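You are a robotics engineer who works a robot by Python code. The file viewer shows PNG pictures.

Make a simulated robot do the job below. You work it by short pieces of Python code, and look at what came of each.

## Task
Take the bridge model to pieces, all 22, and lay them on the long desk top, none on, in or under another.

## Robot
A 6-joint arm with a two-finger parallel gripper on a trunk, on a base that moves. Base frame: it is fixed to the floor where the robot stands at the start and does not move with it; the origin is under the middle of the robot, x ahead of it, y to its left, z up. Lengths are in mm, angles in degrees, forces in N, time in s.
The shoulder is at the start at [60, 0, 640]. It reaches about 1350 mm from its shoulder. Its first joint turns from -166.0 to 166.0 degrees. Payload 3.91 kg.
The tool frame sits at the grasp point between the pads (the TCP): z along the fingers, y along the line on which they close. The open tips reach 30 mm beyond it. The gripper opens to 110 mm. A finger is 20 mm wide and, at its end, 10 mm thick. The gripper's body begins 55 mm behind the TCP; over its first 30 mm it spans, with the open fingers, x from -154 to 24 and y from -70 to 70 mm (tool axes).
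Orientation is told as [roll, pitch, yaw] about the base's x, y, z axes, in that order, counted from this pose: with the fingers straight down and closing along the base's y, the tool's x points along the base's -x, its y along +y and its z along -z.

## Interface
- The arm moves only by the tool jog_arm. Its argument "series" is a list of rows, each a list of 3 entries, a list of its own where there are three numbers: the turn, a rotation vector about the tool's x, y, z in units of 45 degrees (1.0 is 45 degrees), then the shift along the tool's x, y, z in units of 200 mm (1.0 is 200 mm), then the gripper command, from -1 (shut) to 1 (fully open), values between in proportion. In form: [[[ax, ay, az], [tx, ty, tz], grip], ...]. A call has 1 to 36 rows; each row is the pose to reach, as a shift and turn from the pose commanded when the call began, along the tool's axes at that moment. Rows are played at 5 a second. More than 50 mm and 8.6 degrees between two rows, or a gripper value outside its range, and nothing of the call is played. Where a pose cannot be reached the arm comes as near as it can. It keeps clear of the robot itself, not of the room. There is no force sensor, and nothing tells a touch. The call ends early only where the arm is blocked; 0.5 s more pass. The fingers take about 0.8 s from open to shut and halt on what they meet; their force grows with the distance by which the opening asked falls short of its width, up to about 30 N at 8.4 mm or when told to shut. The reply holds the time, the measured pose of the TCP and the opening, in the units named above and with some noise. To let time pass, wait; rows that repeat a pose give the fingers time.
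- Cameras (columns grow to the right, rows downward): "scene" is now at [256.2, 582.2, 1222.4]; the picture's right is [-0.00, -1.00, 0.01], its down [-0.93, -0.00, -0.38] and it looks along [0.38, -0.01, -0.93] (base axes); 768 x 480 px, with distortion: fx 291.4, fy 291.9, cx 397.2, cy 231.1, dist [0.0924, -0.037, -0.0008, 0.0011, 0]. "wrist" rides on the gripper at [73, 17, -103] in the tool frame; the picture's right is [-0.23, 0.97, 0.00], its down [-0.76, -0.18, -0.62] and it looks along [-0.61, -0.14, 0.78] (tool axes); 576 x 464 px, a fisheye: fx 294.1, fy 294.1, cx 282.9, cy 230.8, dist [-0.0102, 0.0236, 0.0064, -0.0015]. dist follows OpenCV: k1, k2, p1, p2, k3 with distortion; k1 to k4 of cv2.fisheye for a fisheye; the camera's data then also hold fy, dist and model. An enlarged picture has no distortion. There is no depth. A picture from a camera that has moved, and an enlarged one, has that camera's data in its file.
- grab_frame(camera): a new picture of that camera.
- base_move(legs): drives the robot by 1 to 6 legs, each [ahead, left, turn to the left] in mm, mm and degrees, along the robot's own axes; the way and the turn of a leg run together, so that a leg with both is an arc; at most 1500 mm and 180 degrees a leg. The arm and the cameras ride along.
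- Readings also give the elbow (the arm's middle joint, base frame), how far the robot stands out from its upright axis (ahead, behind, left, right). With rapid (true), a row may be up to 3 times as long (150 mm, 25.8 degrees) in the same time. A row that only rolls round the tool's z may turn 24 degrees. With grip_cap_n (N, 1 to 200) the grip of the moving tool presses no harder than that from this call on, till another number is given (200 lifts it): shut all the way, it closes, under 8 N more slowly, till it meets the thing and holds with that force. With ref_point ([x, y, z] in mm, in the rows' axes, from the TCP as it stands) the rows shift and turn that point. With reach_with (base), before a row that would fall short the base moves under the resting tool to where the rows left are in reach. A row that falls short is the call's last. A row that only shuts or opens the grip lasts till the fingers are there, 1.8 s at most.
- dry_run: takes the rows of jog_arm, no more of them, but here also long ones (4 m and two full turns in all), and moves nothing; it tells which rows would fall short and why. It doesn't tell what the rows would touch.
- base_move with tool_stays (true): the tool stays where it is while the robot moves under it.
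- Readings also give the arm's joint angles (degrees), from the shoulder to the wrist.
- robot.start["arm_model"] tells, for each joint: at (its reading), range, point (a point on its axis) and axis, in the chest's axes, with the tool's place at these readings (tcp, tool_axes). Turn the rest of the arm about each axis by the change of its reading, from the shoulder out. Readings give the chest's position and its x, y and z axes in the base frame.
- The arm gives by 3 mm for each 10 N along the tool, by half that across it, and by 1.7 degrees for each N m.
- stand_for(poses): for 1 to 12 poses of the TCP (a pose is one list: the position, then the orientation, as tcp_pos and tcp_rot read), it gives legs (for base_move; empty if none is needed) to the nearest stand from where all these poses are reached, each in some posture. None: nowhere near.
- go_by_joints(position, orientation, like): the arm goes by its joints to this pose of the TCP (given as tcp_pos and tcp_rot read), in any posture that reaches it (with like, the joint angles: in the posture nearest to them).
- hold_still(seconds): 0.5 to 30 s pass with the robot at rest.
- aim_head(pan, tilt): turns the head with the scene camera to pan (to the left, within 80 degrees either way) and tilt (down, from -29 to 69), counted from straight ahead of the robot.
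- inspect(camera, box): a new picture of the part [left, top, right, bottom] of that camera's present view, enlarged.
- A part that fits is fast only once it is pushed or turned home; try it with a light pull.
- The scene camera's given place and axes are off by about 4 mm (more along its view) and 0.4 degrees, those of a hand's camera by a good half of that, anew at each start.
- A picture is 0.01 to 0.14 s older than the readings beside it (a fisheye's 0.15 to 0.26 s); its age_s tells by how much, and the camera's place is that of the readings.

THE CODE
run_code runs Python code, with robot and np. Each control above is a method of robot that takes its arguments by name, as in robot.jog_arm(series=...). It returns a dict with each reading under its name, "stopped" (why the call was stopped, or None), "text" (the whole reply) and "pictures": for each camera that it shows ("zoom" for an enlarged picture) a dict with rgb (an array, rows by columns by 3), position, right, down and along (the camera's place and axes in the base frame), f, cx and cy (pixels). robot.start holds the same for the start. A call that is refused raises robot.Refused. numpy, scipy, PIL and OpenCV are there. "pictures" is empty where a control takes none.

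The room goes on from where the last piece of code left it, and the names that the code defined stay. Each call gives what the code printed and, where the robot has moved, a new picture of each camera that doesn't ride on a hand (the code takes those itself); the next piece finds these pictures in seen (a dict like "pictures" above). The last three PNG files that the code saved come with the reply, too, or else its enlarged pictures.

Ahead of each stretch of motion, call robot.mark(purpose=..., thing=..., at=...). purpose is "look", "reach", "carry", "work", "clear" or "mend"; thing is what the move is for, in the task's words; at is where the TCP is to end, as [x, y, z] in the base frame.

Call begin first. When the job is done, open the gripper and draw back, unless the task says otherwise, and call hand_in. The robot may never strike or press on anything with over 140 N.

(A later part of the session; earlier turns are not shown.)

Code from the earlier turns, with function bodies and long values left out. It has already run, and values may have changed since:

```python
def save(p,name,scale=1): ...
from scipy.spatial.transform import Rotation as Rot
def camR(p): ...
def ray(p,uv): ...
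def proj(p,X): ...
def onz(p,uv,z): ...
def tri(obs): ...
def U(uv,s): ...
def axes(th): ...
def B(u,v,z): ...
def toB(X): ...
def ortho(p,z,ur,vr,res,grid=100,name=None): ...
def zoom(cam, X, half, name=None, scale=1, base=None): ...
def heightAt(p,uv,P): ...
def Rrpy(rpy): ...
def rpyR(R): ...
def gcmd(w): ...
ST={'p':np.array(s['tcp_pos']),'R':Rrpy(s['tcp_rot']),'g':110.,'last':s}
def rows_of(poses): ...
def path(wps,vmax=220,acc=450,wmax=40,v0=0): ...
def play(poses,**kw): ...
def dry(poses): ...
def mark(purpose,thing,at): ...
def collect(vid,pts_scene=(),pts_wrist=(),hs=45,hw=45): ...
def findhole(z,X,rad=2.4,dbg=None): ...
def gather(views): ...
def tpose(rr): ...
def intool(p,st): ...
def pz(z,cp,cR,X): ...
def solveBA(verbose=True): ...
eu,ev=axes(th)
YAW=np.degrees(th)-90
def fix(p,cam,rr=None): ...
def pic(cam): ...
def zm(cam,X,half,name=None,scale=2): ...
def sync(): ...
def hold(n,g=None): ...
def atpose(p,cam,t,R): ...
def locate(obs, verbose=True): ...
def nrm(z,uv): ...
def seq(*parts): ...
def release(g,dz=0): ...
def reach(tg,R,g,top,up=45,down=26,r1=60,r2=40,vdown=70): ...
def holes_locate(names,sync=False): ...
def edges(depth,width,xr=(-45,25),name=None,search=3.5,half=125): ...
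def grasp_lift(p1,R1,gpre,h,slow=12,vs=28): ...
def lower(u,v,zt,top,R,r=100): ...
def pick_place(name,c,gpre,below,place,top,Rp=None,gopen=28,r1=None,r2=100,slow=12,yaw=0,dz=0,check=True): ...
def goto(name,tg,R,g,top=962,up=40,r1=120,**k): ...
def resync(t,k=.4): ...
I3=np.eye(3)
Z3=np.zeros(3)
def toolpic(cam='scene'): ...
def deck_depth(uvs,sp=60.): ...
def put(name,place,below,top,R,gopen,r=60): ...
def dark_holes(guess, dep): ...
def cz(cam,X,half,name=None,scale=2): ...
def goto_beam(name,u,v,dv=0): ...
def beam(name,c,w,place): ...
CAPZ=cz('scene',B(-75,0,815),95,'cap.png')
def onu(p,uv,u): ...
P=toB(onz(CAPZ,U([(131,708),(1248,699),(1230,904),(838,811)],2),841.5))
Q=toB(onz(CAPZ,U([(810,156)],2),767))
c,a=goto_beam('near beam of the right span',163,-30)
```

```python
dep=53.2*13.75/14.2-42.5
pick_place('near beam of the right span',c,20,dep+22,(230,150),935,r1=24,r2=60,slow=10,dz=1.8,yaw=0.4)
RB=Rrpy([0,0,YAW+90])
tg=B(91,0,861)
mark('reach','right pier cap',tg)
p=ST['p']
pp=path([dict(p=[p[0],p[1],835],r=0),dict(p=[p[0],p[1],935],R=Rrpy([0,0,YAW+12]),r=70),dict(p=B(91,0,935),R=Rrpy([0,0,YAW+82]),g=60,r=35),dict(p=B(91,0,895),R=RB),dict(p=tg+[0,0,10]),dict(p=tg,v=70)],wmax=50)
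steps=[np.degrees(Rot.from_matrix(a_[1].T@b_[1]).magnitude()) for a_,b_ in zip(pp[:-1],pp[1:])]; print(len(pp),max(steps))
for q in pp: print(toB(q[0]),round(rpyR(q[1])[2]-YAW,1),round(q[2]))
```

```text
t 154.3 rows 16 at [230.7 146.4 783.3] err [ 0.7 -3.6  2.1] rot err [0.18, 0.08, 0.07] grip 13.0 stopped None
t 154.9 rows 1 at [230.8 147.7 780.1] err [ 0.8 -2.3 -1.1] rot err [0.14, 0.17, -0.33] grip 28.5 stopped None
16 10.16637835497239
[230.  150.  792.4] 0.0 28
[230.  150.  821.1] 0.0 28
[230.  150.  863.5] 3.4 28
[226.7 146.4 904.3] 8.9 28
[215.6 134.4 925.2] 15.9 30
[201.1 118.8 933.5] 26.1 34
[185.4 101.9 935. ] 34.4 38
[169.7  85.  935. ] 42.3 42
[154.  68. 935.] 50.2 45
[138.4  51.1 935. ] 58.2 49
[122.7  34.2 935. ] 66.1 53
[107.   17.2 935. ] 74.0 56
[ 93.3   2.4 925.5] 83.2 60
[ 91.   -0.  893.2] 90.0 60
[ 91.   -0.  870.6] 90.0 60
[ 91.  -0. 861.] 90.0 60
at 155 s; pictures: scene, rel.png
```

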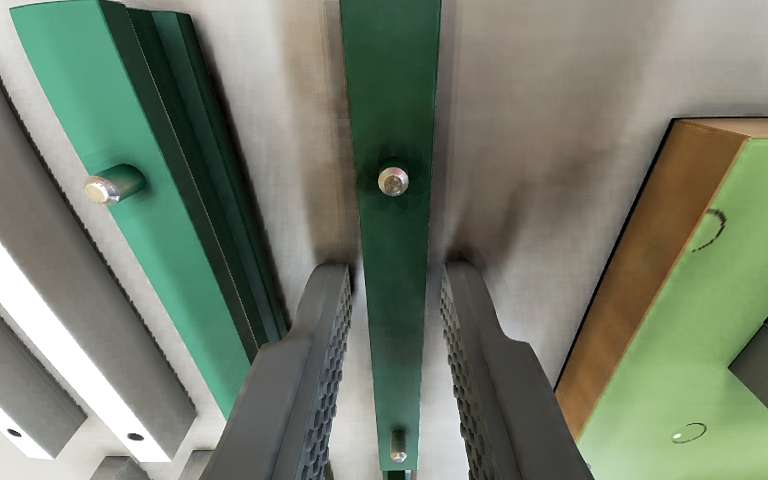

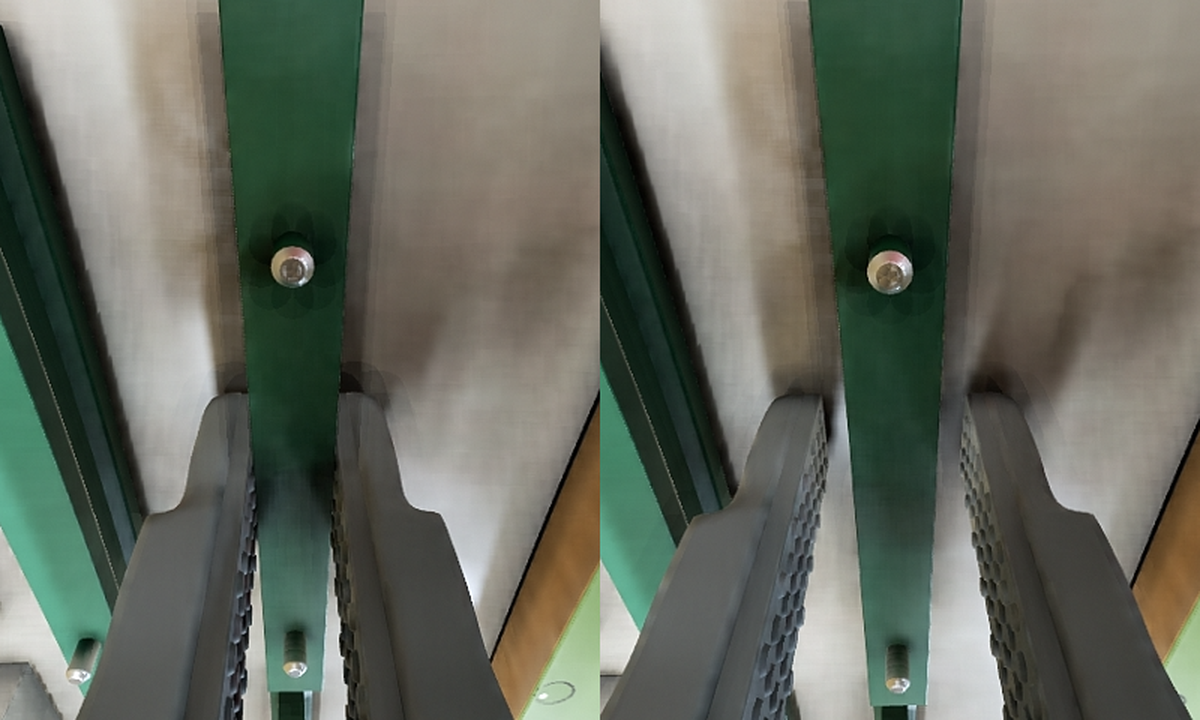

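```python
def turnpath(wps):
    for wm in (45,42,40,38,35,32,28):
        pp=path(wps,wmax=wm); Rs=[ST['R']]+[q[1] for q in pp]
        if max(np.degrees(Rot.from_matrix(a_.T@b_).magnitude()) for a_,b_ in zip(Rs[:-1],Rs[1:]))<8.4: return pp
ST['p']=ST['p']-1.0*ev; p=ST['p']
pp=turnpath([dict(p=[p[0],p[1],830],r=0),dict(p=[p[0],p[1],935],R=Rrpy([0,0,YAW+14]),r=70),dict(p=B(91,0,935),R=Rrpy([0,0,YAW+82]),g=60,r=35),dict(p=B(91,0,895),R=RB),dict(p=tg+[0,0,10]),dict(p=tg,v=70)])
r=play(pp)
c,a=edges(19.5,36,xr=(-45,-5),search=6,name='a.png',half=150)
save(pic('wrist'),'w.png',2)
```

```text
t 159.3 rows 19 at [ 90.   -0.9 861.2] err [-1.  -0.9  0.2] rot err [0.26, -0.1, -0.03] grip 60.4 stopped None
bar: y 1.65 yaw -0.40 width 35.9 score 6.5
at 159 s; pictures: scene, a.png, w.png
```

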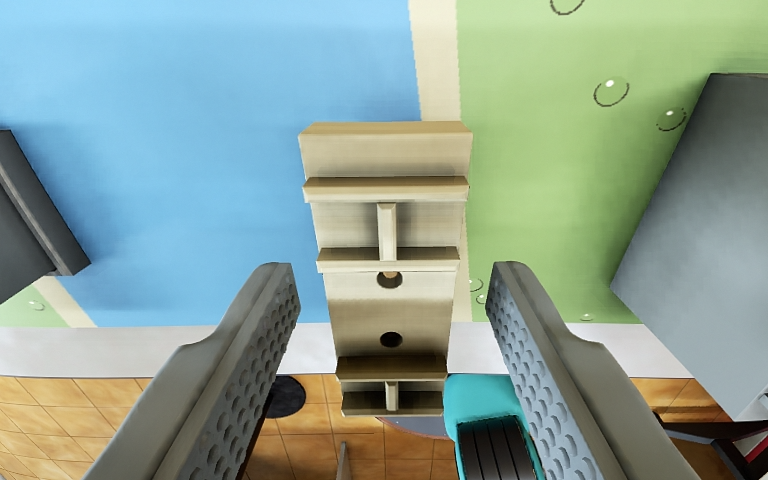

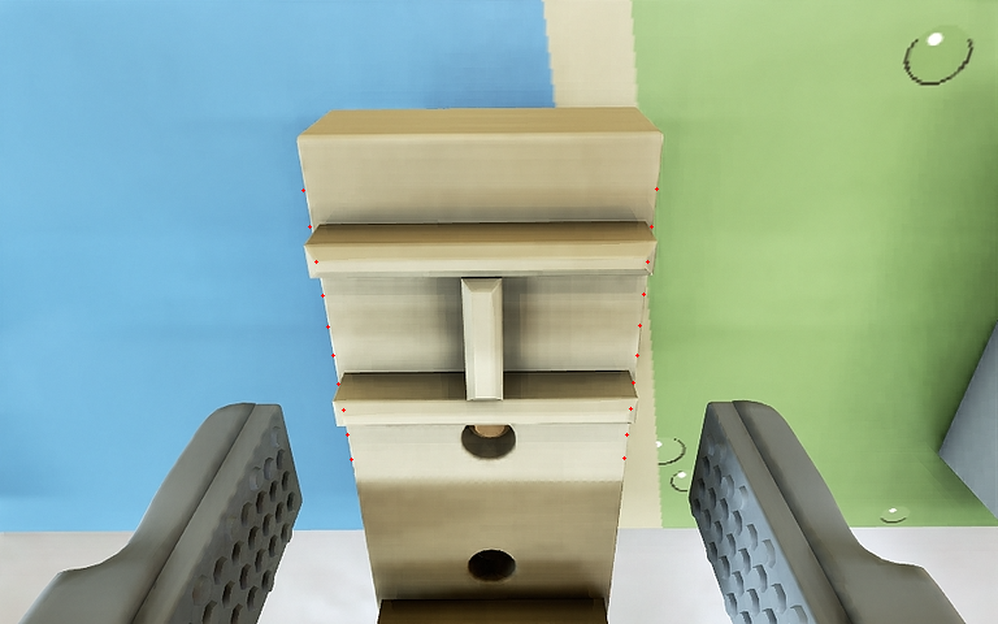

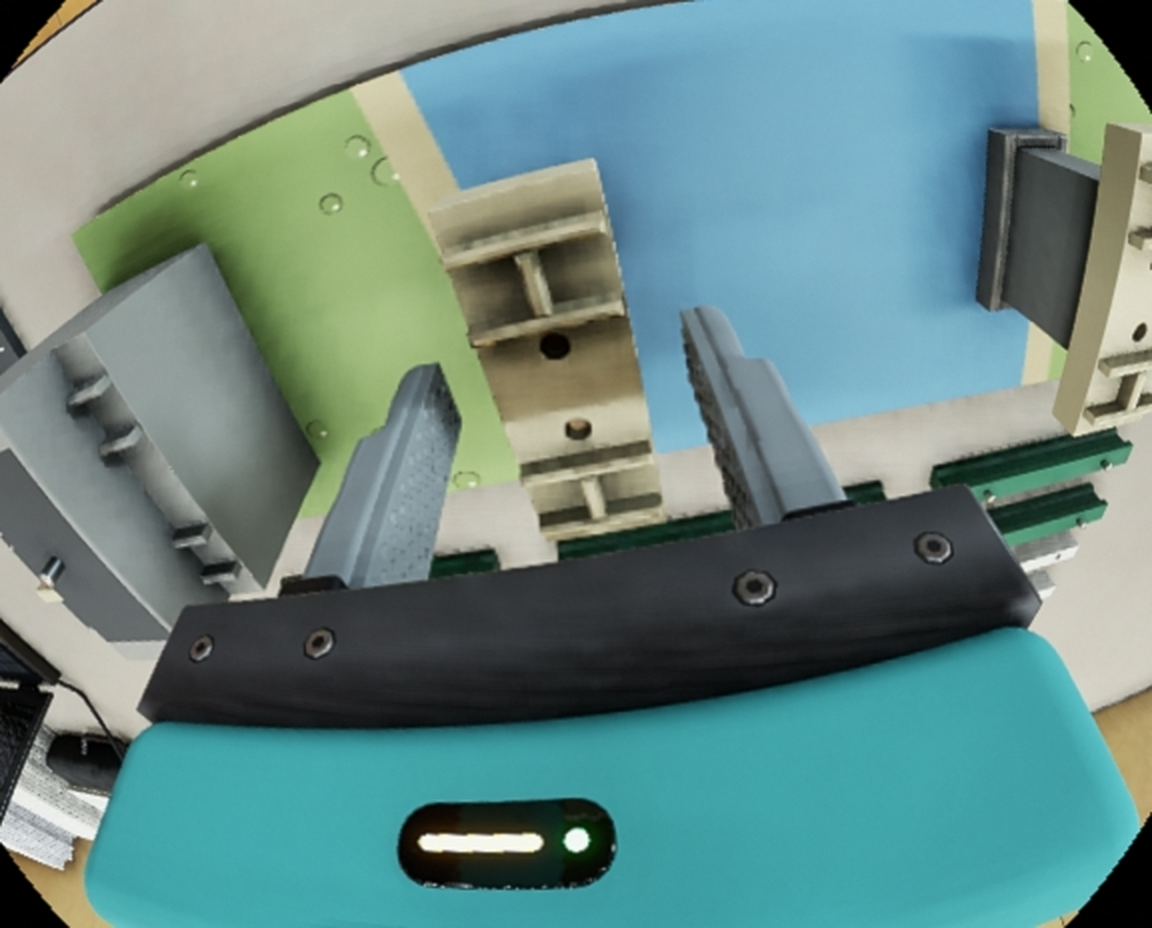

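```python
base=toolpic(); zc=atpose(zoom('scene',np.array([-40,0,25.]),90,'a.png',2,base=base),'scene',Z3,I3)
R1=Rot.from_rotvec([0,0,0.3],degrees=True).as_matrix()@RB
p1=ST['p']+c*RB[:,1]
mark('work','right pier cap: lift it off its pins',p1+[0,0,40])
r=play(grasp_lift(p1,R1,43,40,slow=13))
save(pic('wrist'),'w.png',2)
```

```text
t 162.1 rows 7 at [ 88.8  -1.1 900.1] err [-0.6 -1.1 -0.9] rot err [0.16, -0.37, -0.13] grip 35.2 stopped None
at 162 s; pictures: scene, a.png, w.png
```

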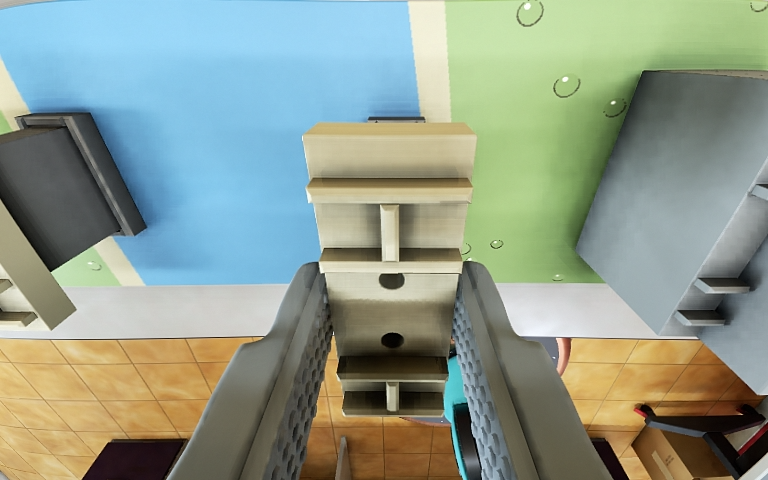

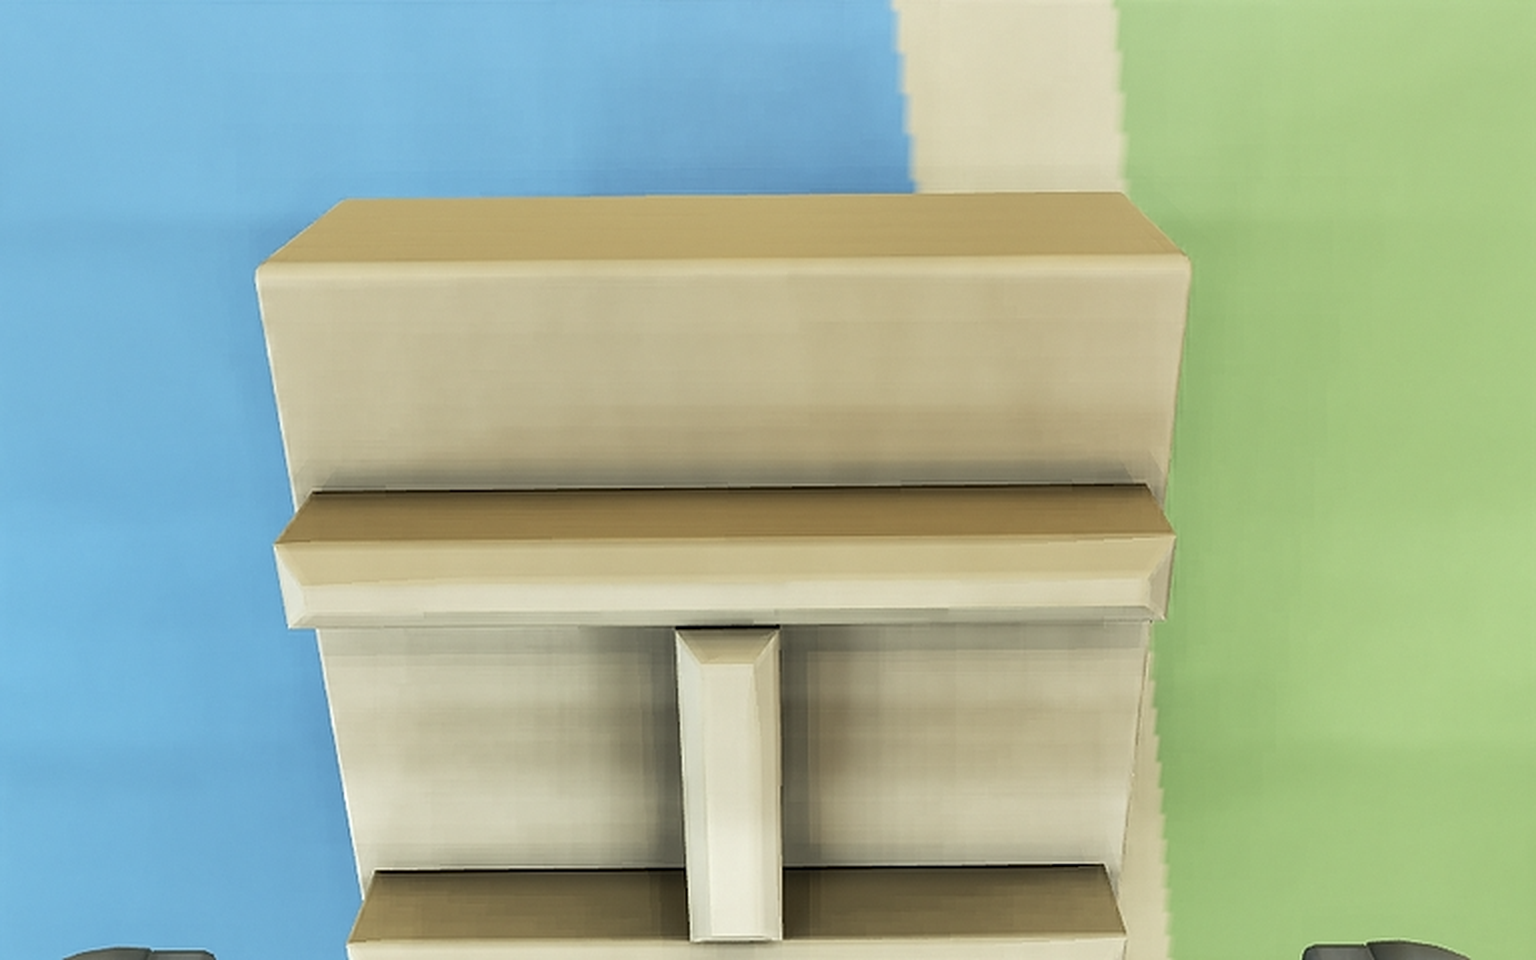

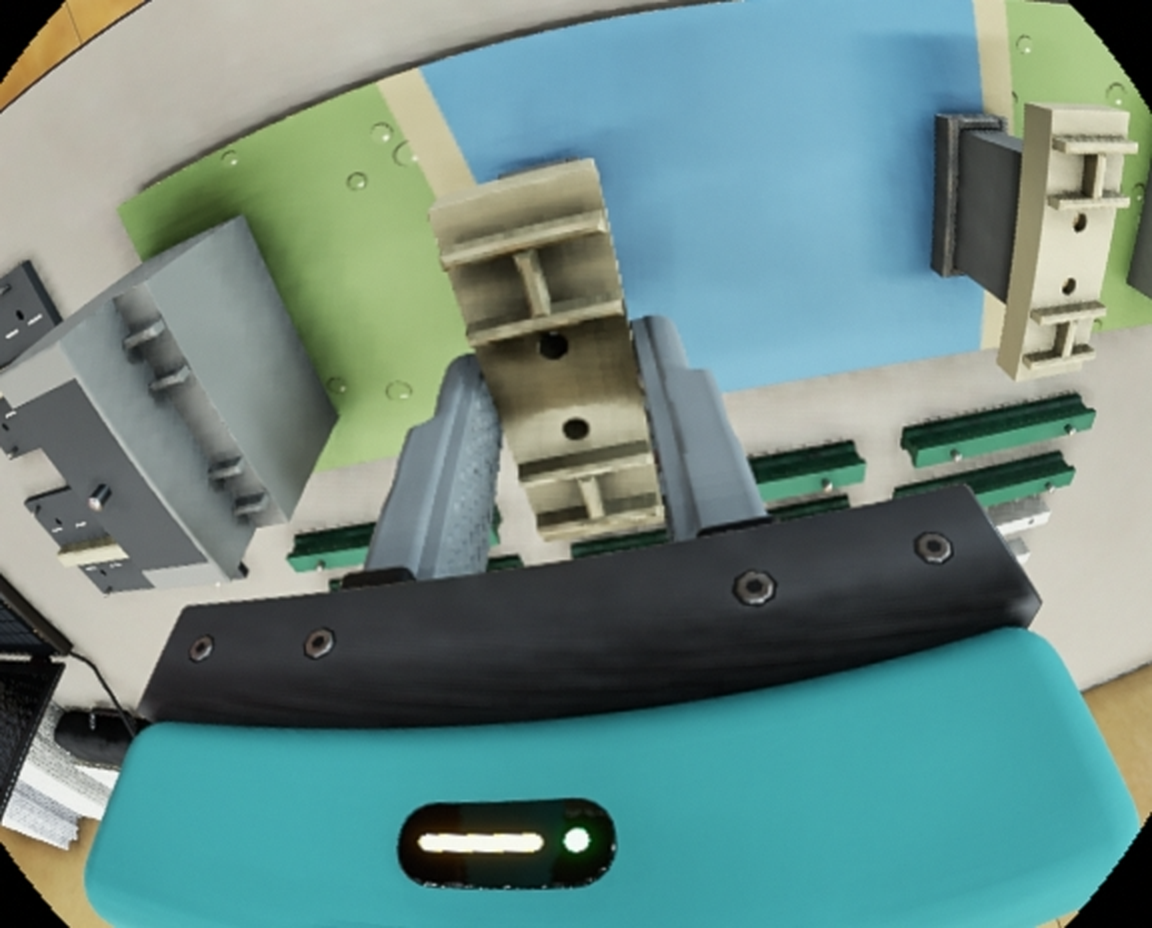

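```python
def depth_from(p,uvs,width,d0=25.):
    P=onz(p,uvs,d0); cz_=p['position'][2]; dep=cz_+(d0-cz_)*width/np.linalg.norm(P[0]-P[1]); return dep,onz(p,uvs,dep)
print(depth_from(zc,U([(256,268),(1190,258)],2),35.9)); print(depth_from(zc,U([(340,200),(1126,192)],2),35.7))
dry(path(lower(280,372,783,901,RB,80)))
```

```text
(np.float64(20.044198902686603), array([[-50.1,  19.8,  20. ],
       [-50.4, -16.1,  20. ]]))
(np.float64(32.96351615176667), array([[-50.2,  19.7,  33. ],
       [-50.5, -16. ,  33. ]]))
every row is in reach
at 162 s; pictures: scene
```

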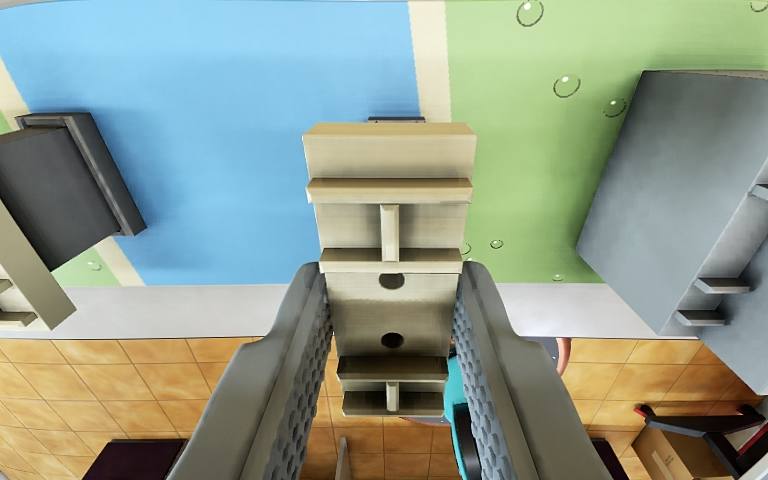

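```python
put('right pier cap',(280,372),33.4,ST['p'][2],RB,52,r=80)
goto('right pier',B(91,0,836),RB,46,top=905,up=40,r1=85,down=36)
base=toolpic(); zp=atpose(zoom('scene',np.array([-10,0,10.]),150,'a.png',2,base=base),'scene',Z3,I3)
save(pic('wrist'),'w.png',2)
```

```text
t 165.7 rows 16 at [281.1 370.8 782.4] err [ 1.1 -1.2  0.6] rot err [0.12, -0.28, 0.17] grip 35.2 stopped None
t 166.2 rows 1 at [281.7 370.9 782.7] err [ 1.7 -1.1  0.9] rot err [0.08, -0.18, -0.43] grip 52.0 stopped None
t 169.9 rows 16 at [ 93.4  -1.  837.3] err [ 2.4 -1.   1.3] rot err [-0.17, 0.14, -0.33] grip 46.3 stopped None
at 170 s; pictures: scene, rel.png, a.png, w.png
```

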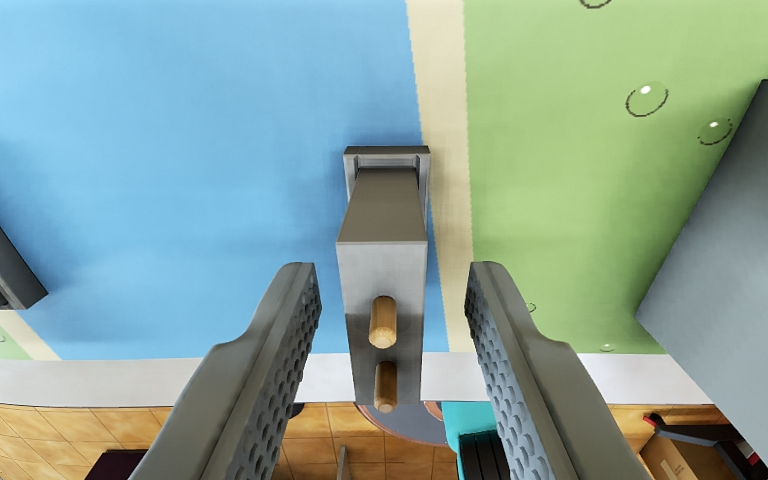

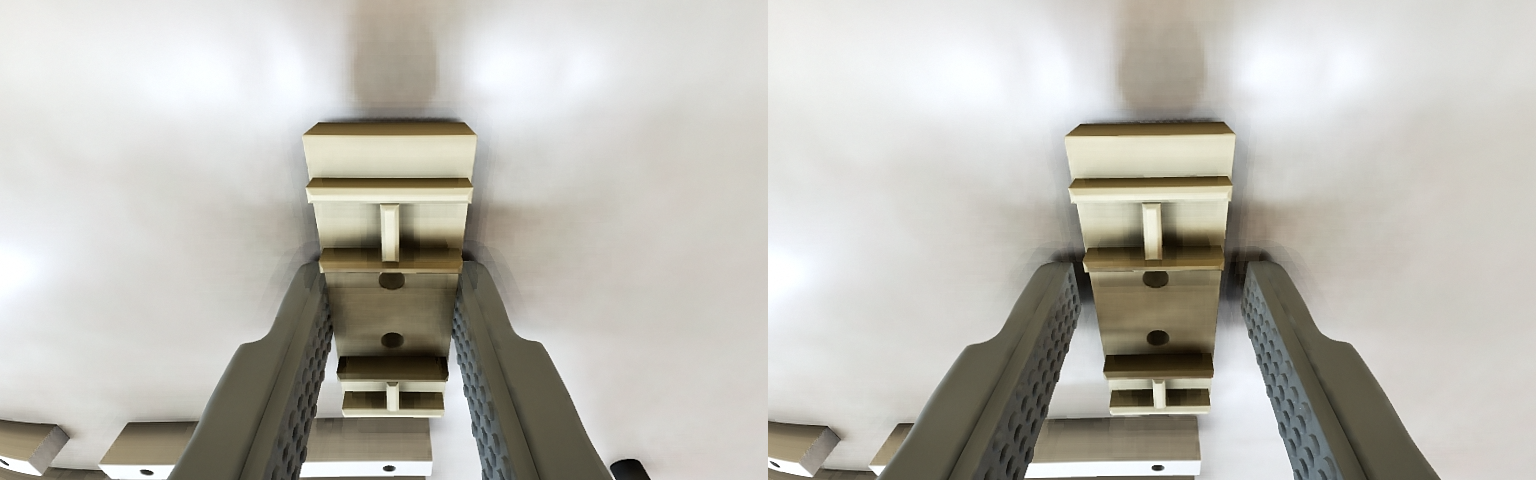

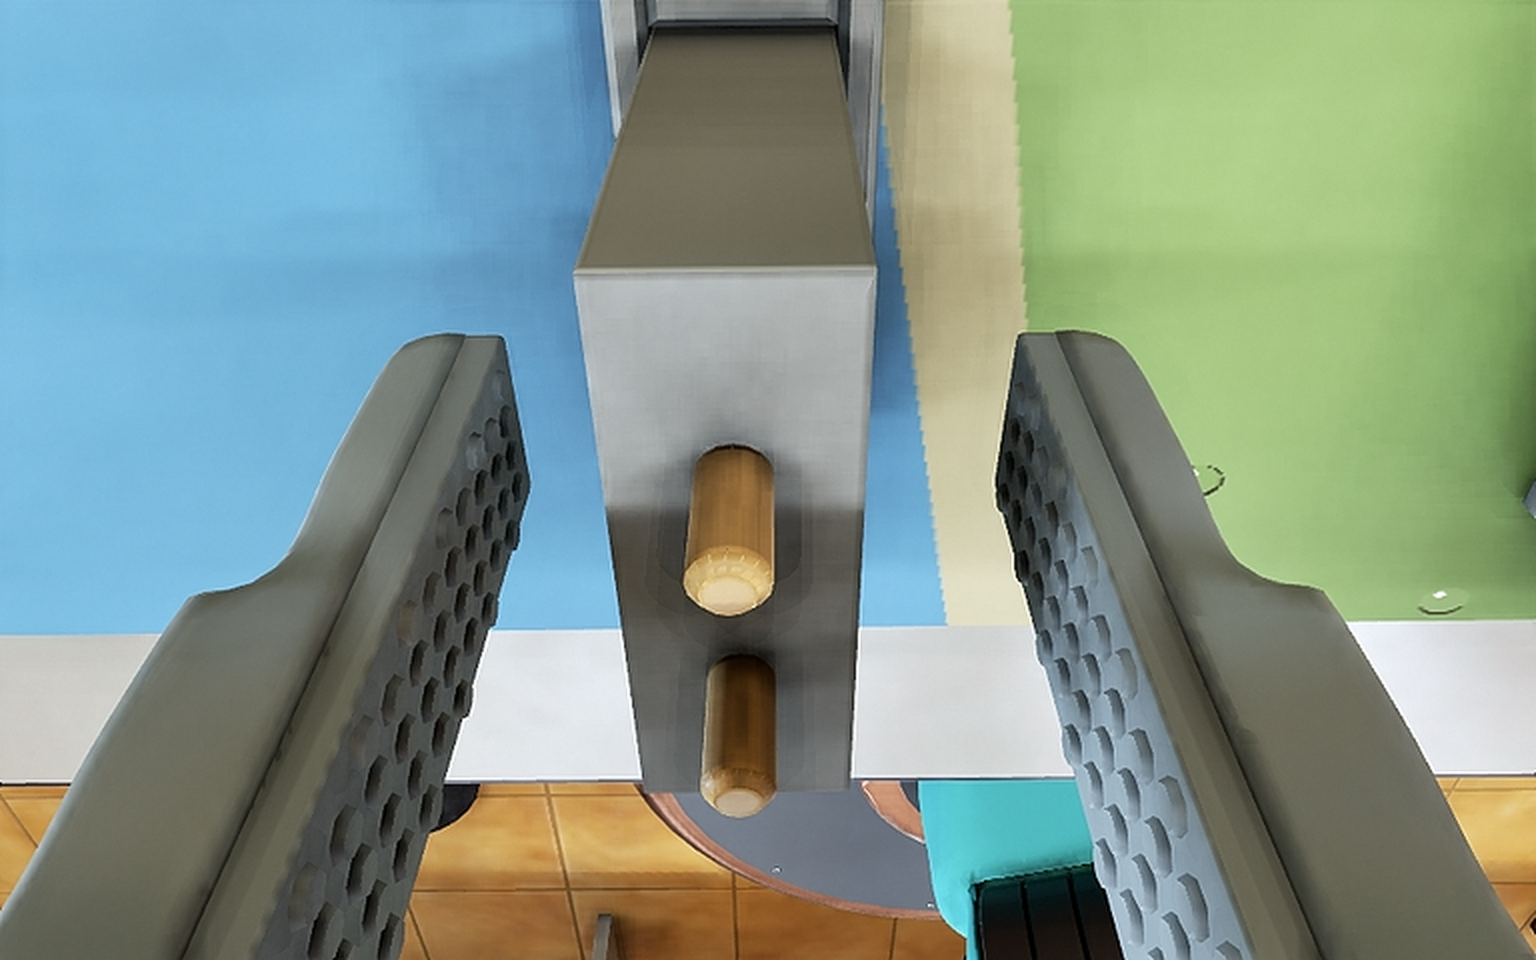

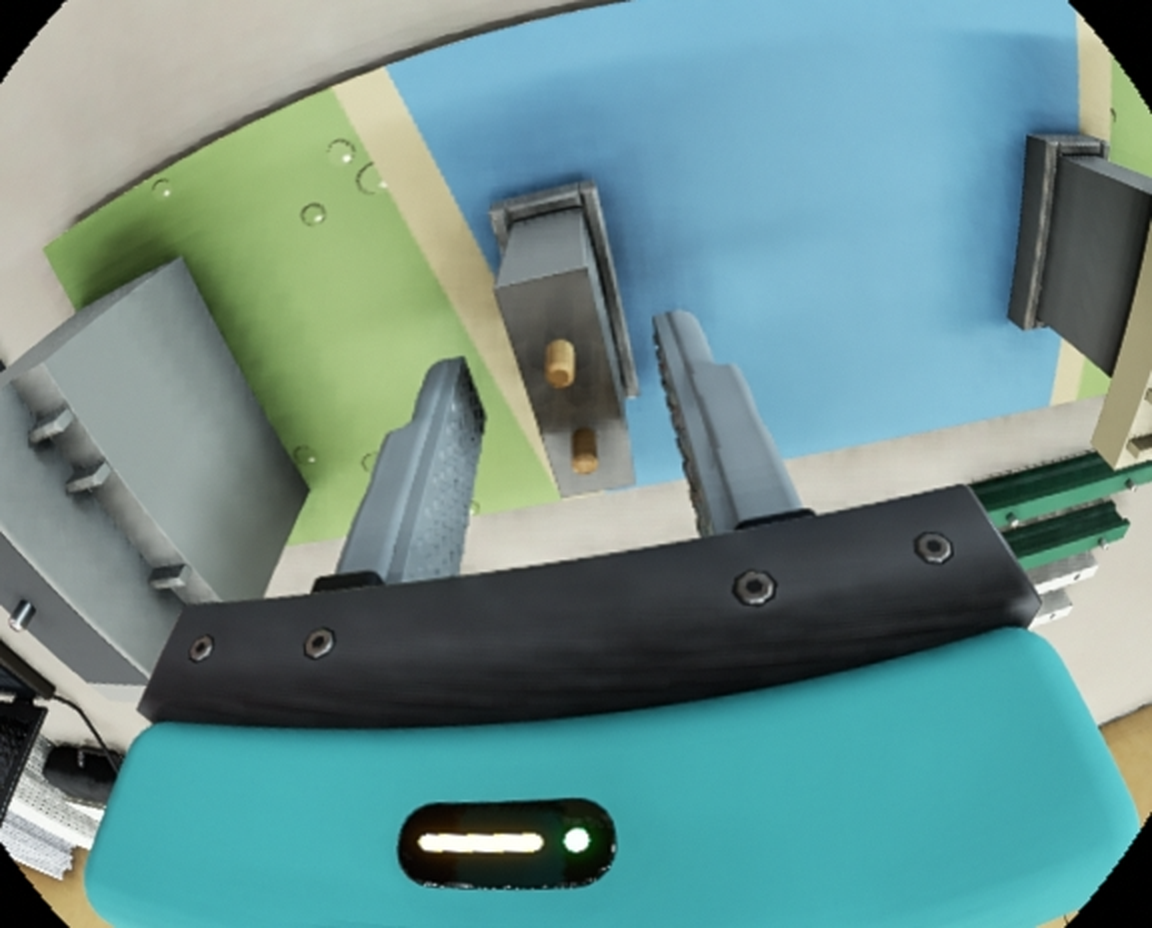

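```python
P=onz(zp,U([(574,272),(877,268),(643,793),(850,790)],2),9.); print(P)
cy=P[:,1].mean(); yawt=np.degrees(np.arctan2(P[2:,1].mean()-P[:2,1].mean(),P[2:,0].mean()-P[:2,0].mean())); print(cy,yawt)
assert abs(cy)<4
R1=Rot.from_rotvec([0,0,-yawt*.7],degrees=True).as_matrix()@RB
p1=ST['p']+cy*RB[:,1]
mark('work','right pier: lift it out of its socket',p1+[0,0,45])
r=play(grasp_lift(p1,R1,26,45,slow=14))
base=toolpic(); zp2=atpose(zoom('scene',np.array([-28,0,40.]),80,'a.png',2,base=base),'scene',Z3,I3)
save(pic('wrist'),'w.png',2)
```

```text
[[-30.8  12.4   9. ]
 [-31.   -6.9   9. ]
 [ 28.3  12.4   9. ]
 [ 27.9  -7.3   9. ]]
2.66063918556335 -0.24775367547472119
t 172.8 rows 7 at [ 87.9  -0.2 879.5] err [-0.5 -0.2 -1.5] rot err [0.0, 0.0, -0.2] grip 19.4 stopped None
at 173 s; pictures: scene, a.png, w.png
```

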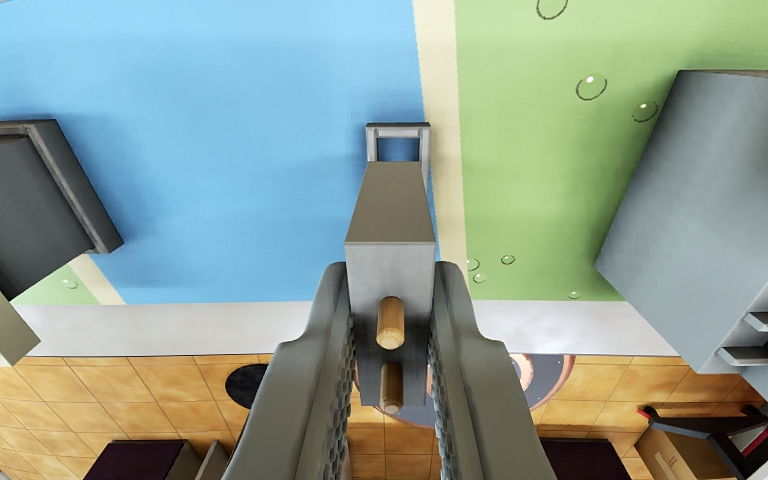

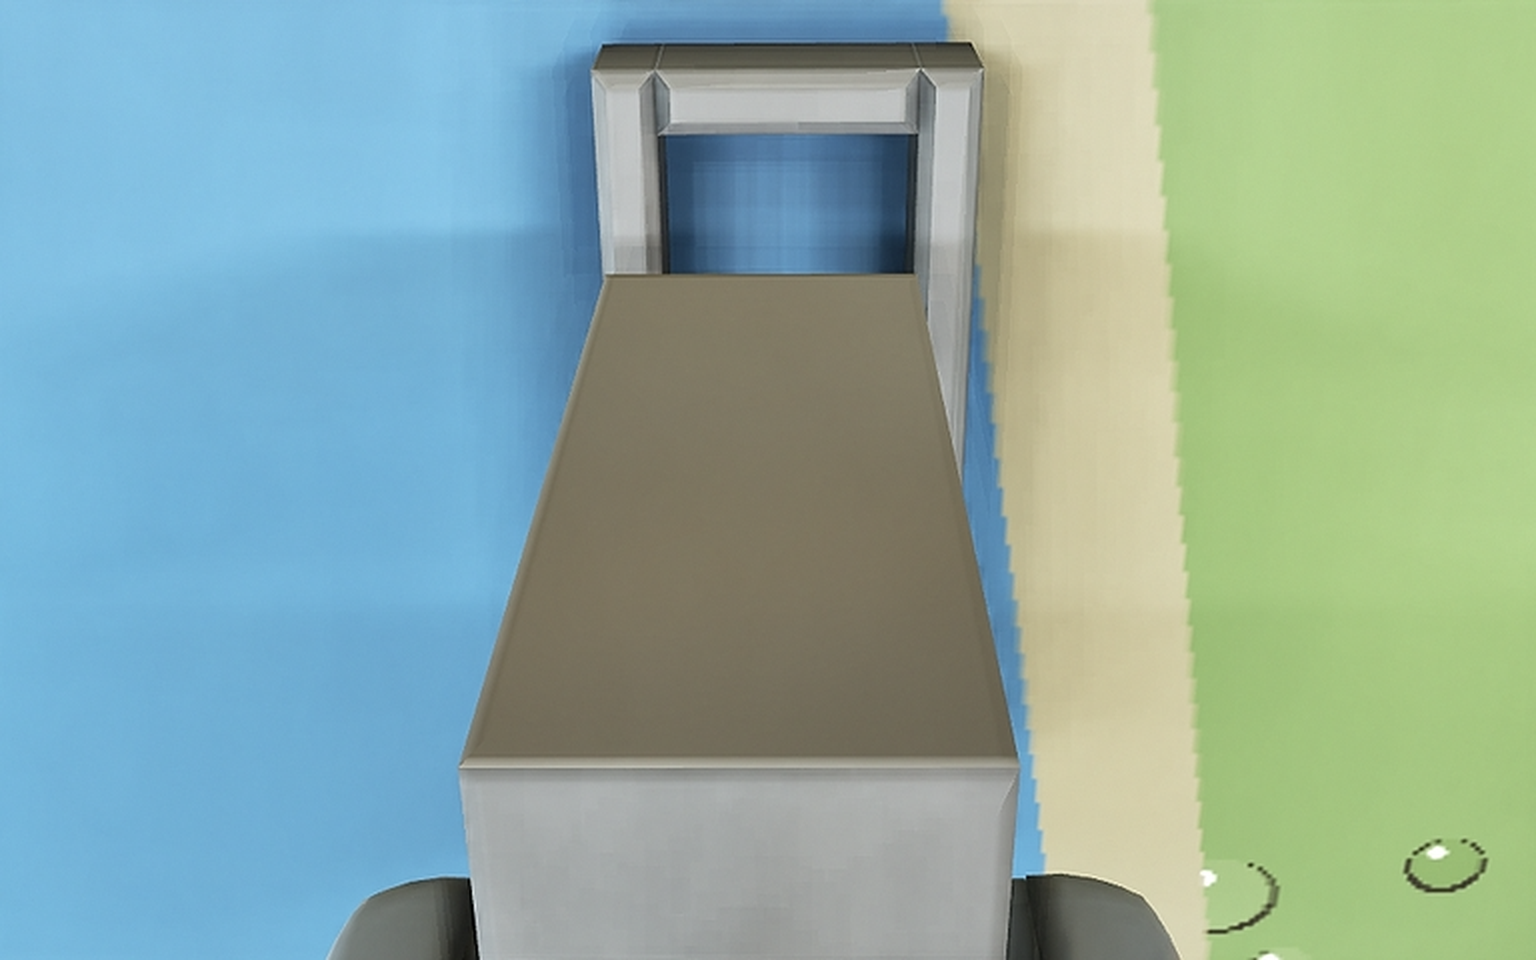

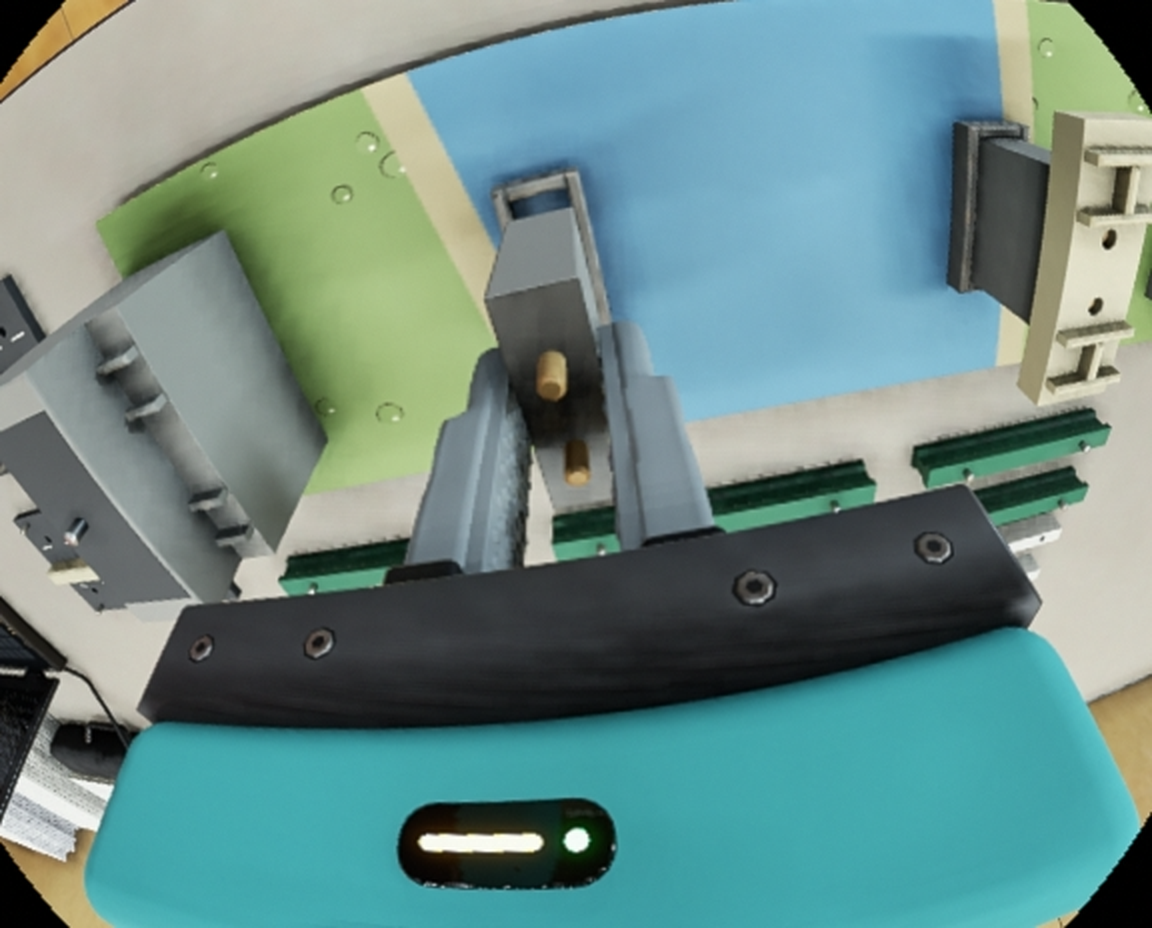

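```python
d1,P1=depth_from(zp2,U([(459,768),(1019,768)],2),19.9); d2,P2=depth_from(zp2,U([(605,275),(916,274)],2),19.7); print(d1,P1,d2,P2)
below=d1+60; print(below); assert abs(d2-below)<3
put('right pier',(190,365),below,ST['p'][2],RB,36,r=40)
goto('left pier cap',B(-91,0,861),RB,60,top=925,up=45,r1=60,down=34)
c,a=edges(19.5,36,xr=(-45,-5),search=7,name='a.png',half=150)
```

```text
10.247050664539223 [[-29.9  11.   10.2]
 [-29.8  -8.9  10.2]] 67.50118984802481 [[-29.7  10.6  67.5]
 [-29.8  -9.1  67.5]]
70.24705066453922
t 175.9 rows 14 at [192.8 366.7 820.9] err [2.8 1.7 2.3] rot err [0.0, 0.0, -0.03] grip 19.4 stopped None
t 176.5 rows 1 at [193.1 366.8 820.7] err [3.1 1.8 2.1] rot err [0.0, 0.0, -0.03] grip 36.1 stopped None
t 180.2 rows 16 at [-89.3  -0.7 861.8] err [ 1.7 -0.7  0.8] rot err [0.3, -0.2, -0.03] grip 59.4 stopped None
bar: y 1.40 yaw -0.60 width 35.2 score 7.8
at 180 s; pictures: scene, rel.png, a.png
```

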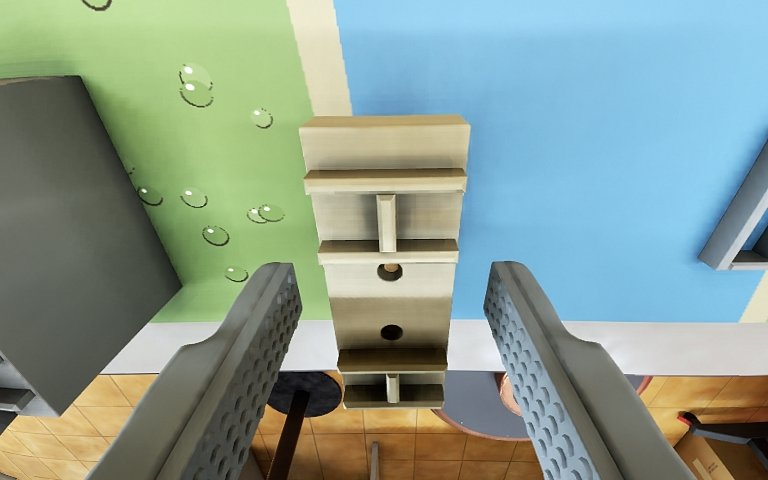

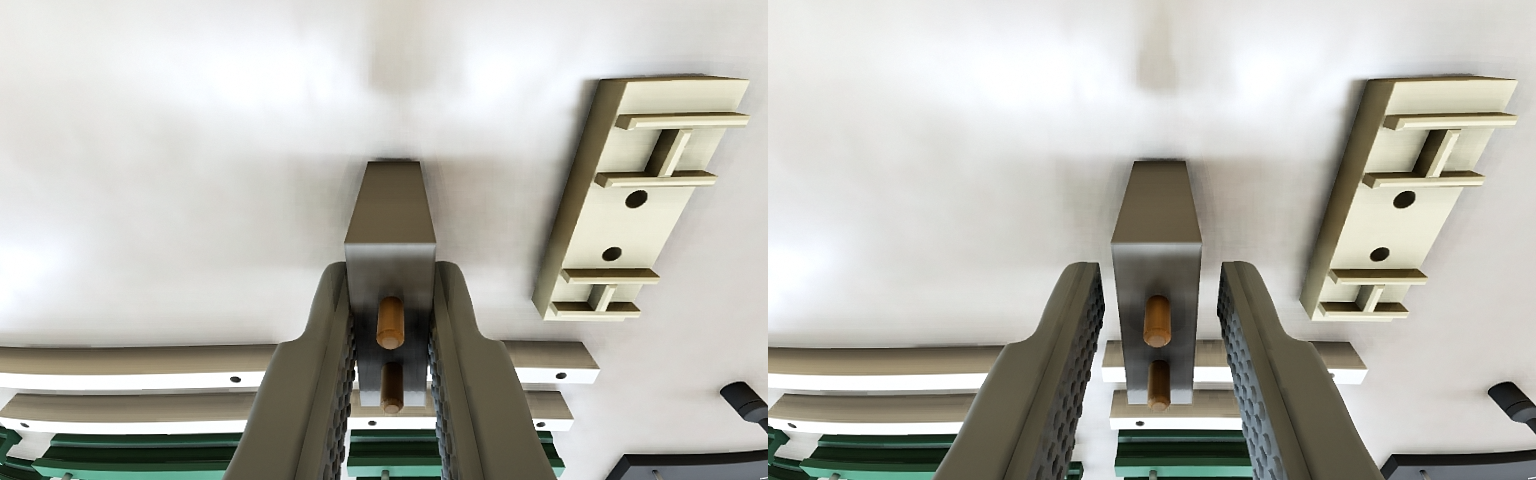

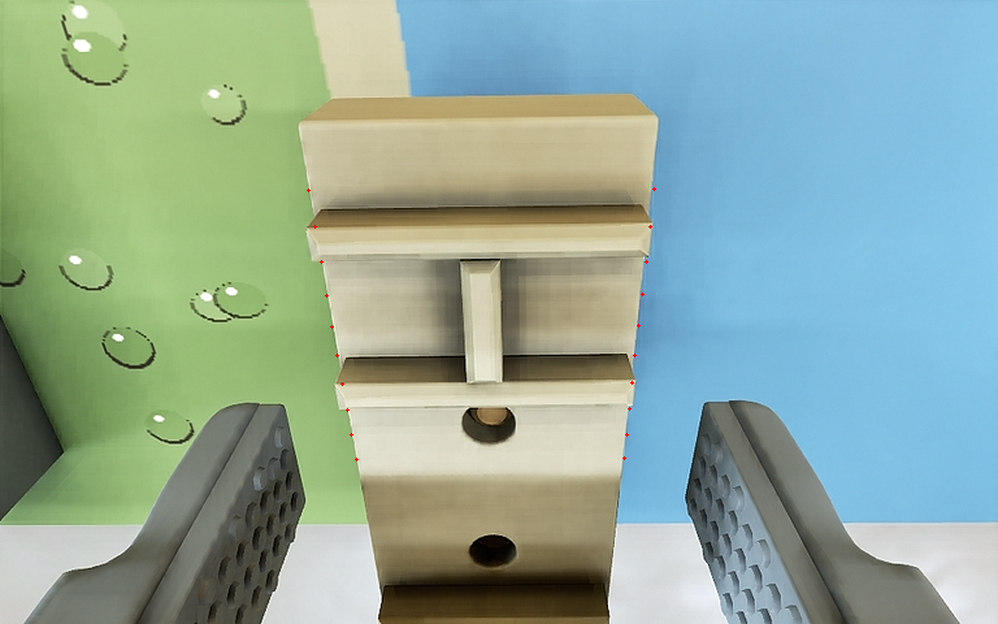

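```python
ST['p']=ST['p']+1.2*eu+[0,0,.5]
pick_place('left pier cap',1.7,43,34.8,(100,372),905,Rp=RB,gopen=52,r1=18,r2=80,slow=13,yaw=0.4,dz=-1)
goto('left pier',B(-91,0,836),RB,46,top=905,up=40,r1=85,down=36)
base=toolpic(); zp=atpose(zoom('scene',np.array([-10,0,10.]),150,'a.png',2,base=base),'scene',Z3,I3)
```

```text
t 185.5 rows 20 at [ 97.9 372.1 783. ] err [-2.1  0.1  0.8] rot err [0.35, -0.07, -0.23] grip 35.3 stopped None
t 186.0 rows 1 at [100.2 371.2 781.5] err [ 0.2 -0.8 -0.7] rot err [0.32, 0.03, -0.23] grip 52.4 stopped None
t 189.6 rows 16 at [-92.4  -2.3 837.9] err [-1.4 -2.3  1.9] rot err [0.17, -0.14, -0.23] grip 45.6 stopped None
at 190 s; pictures: scene, rel.png, a.png
```

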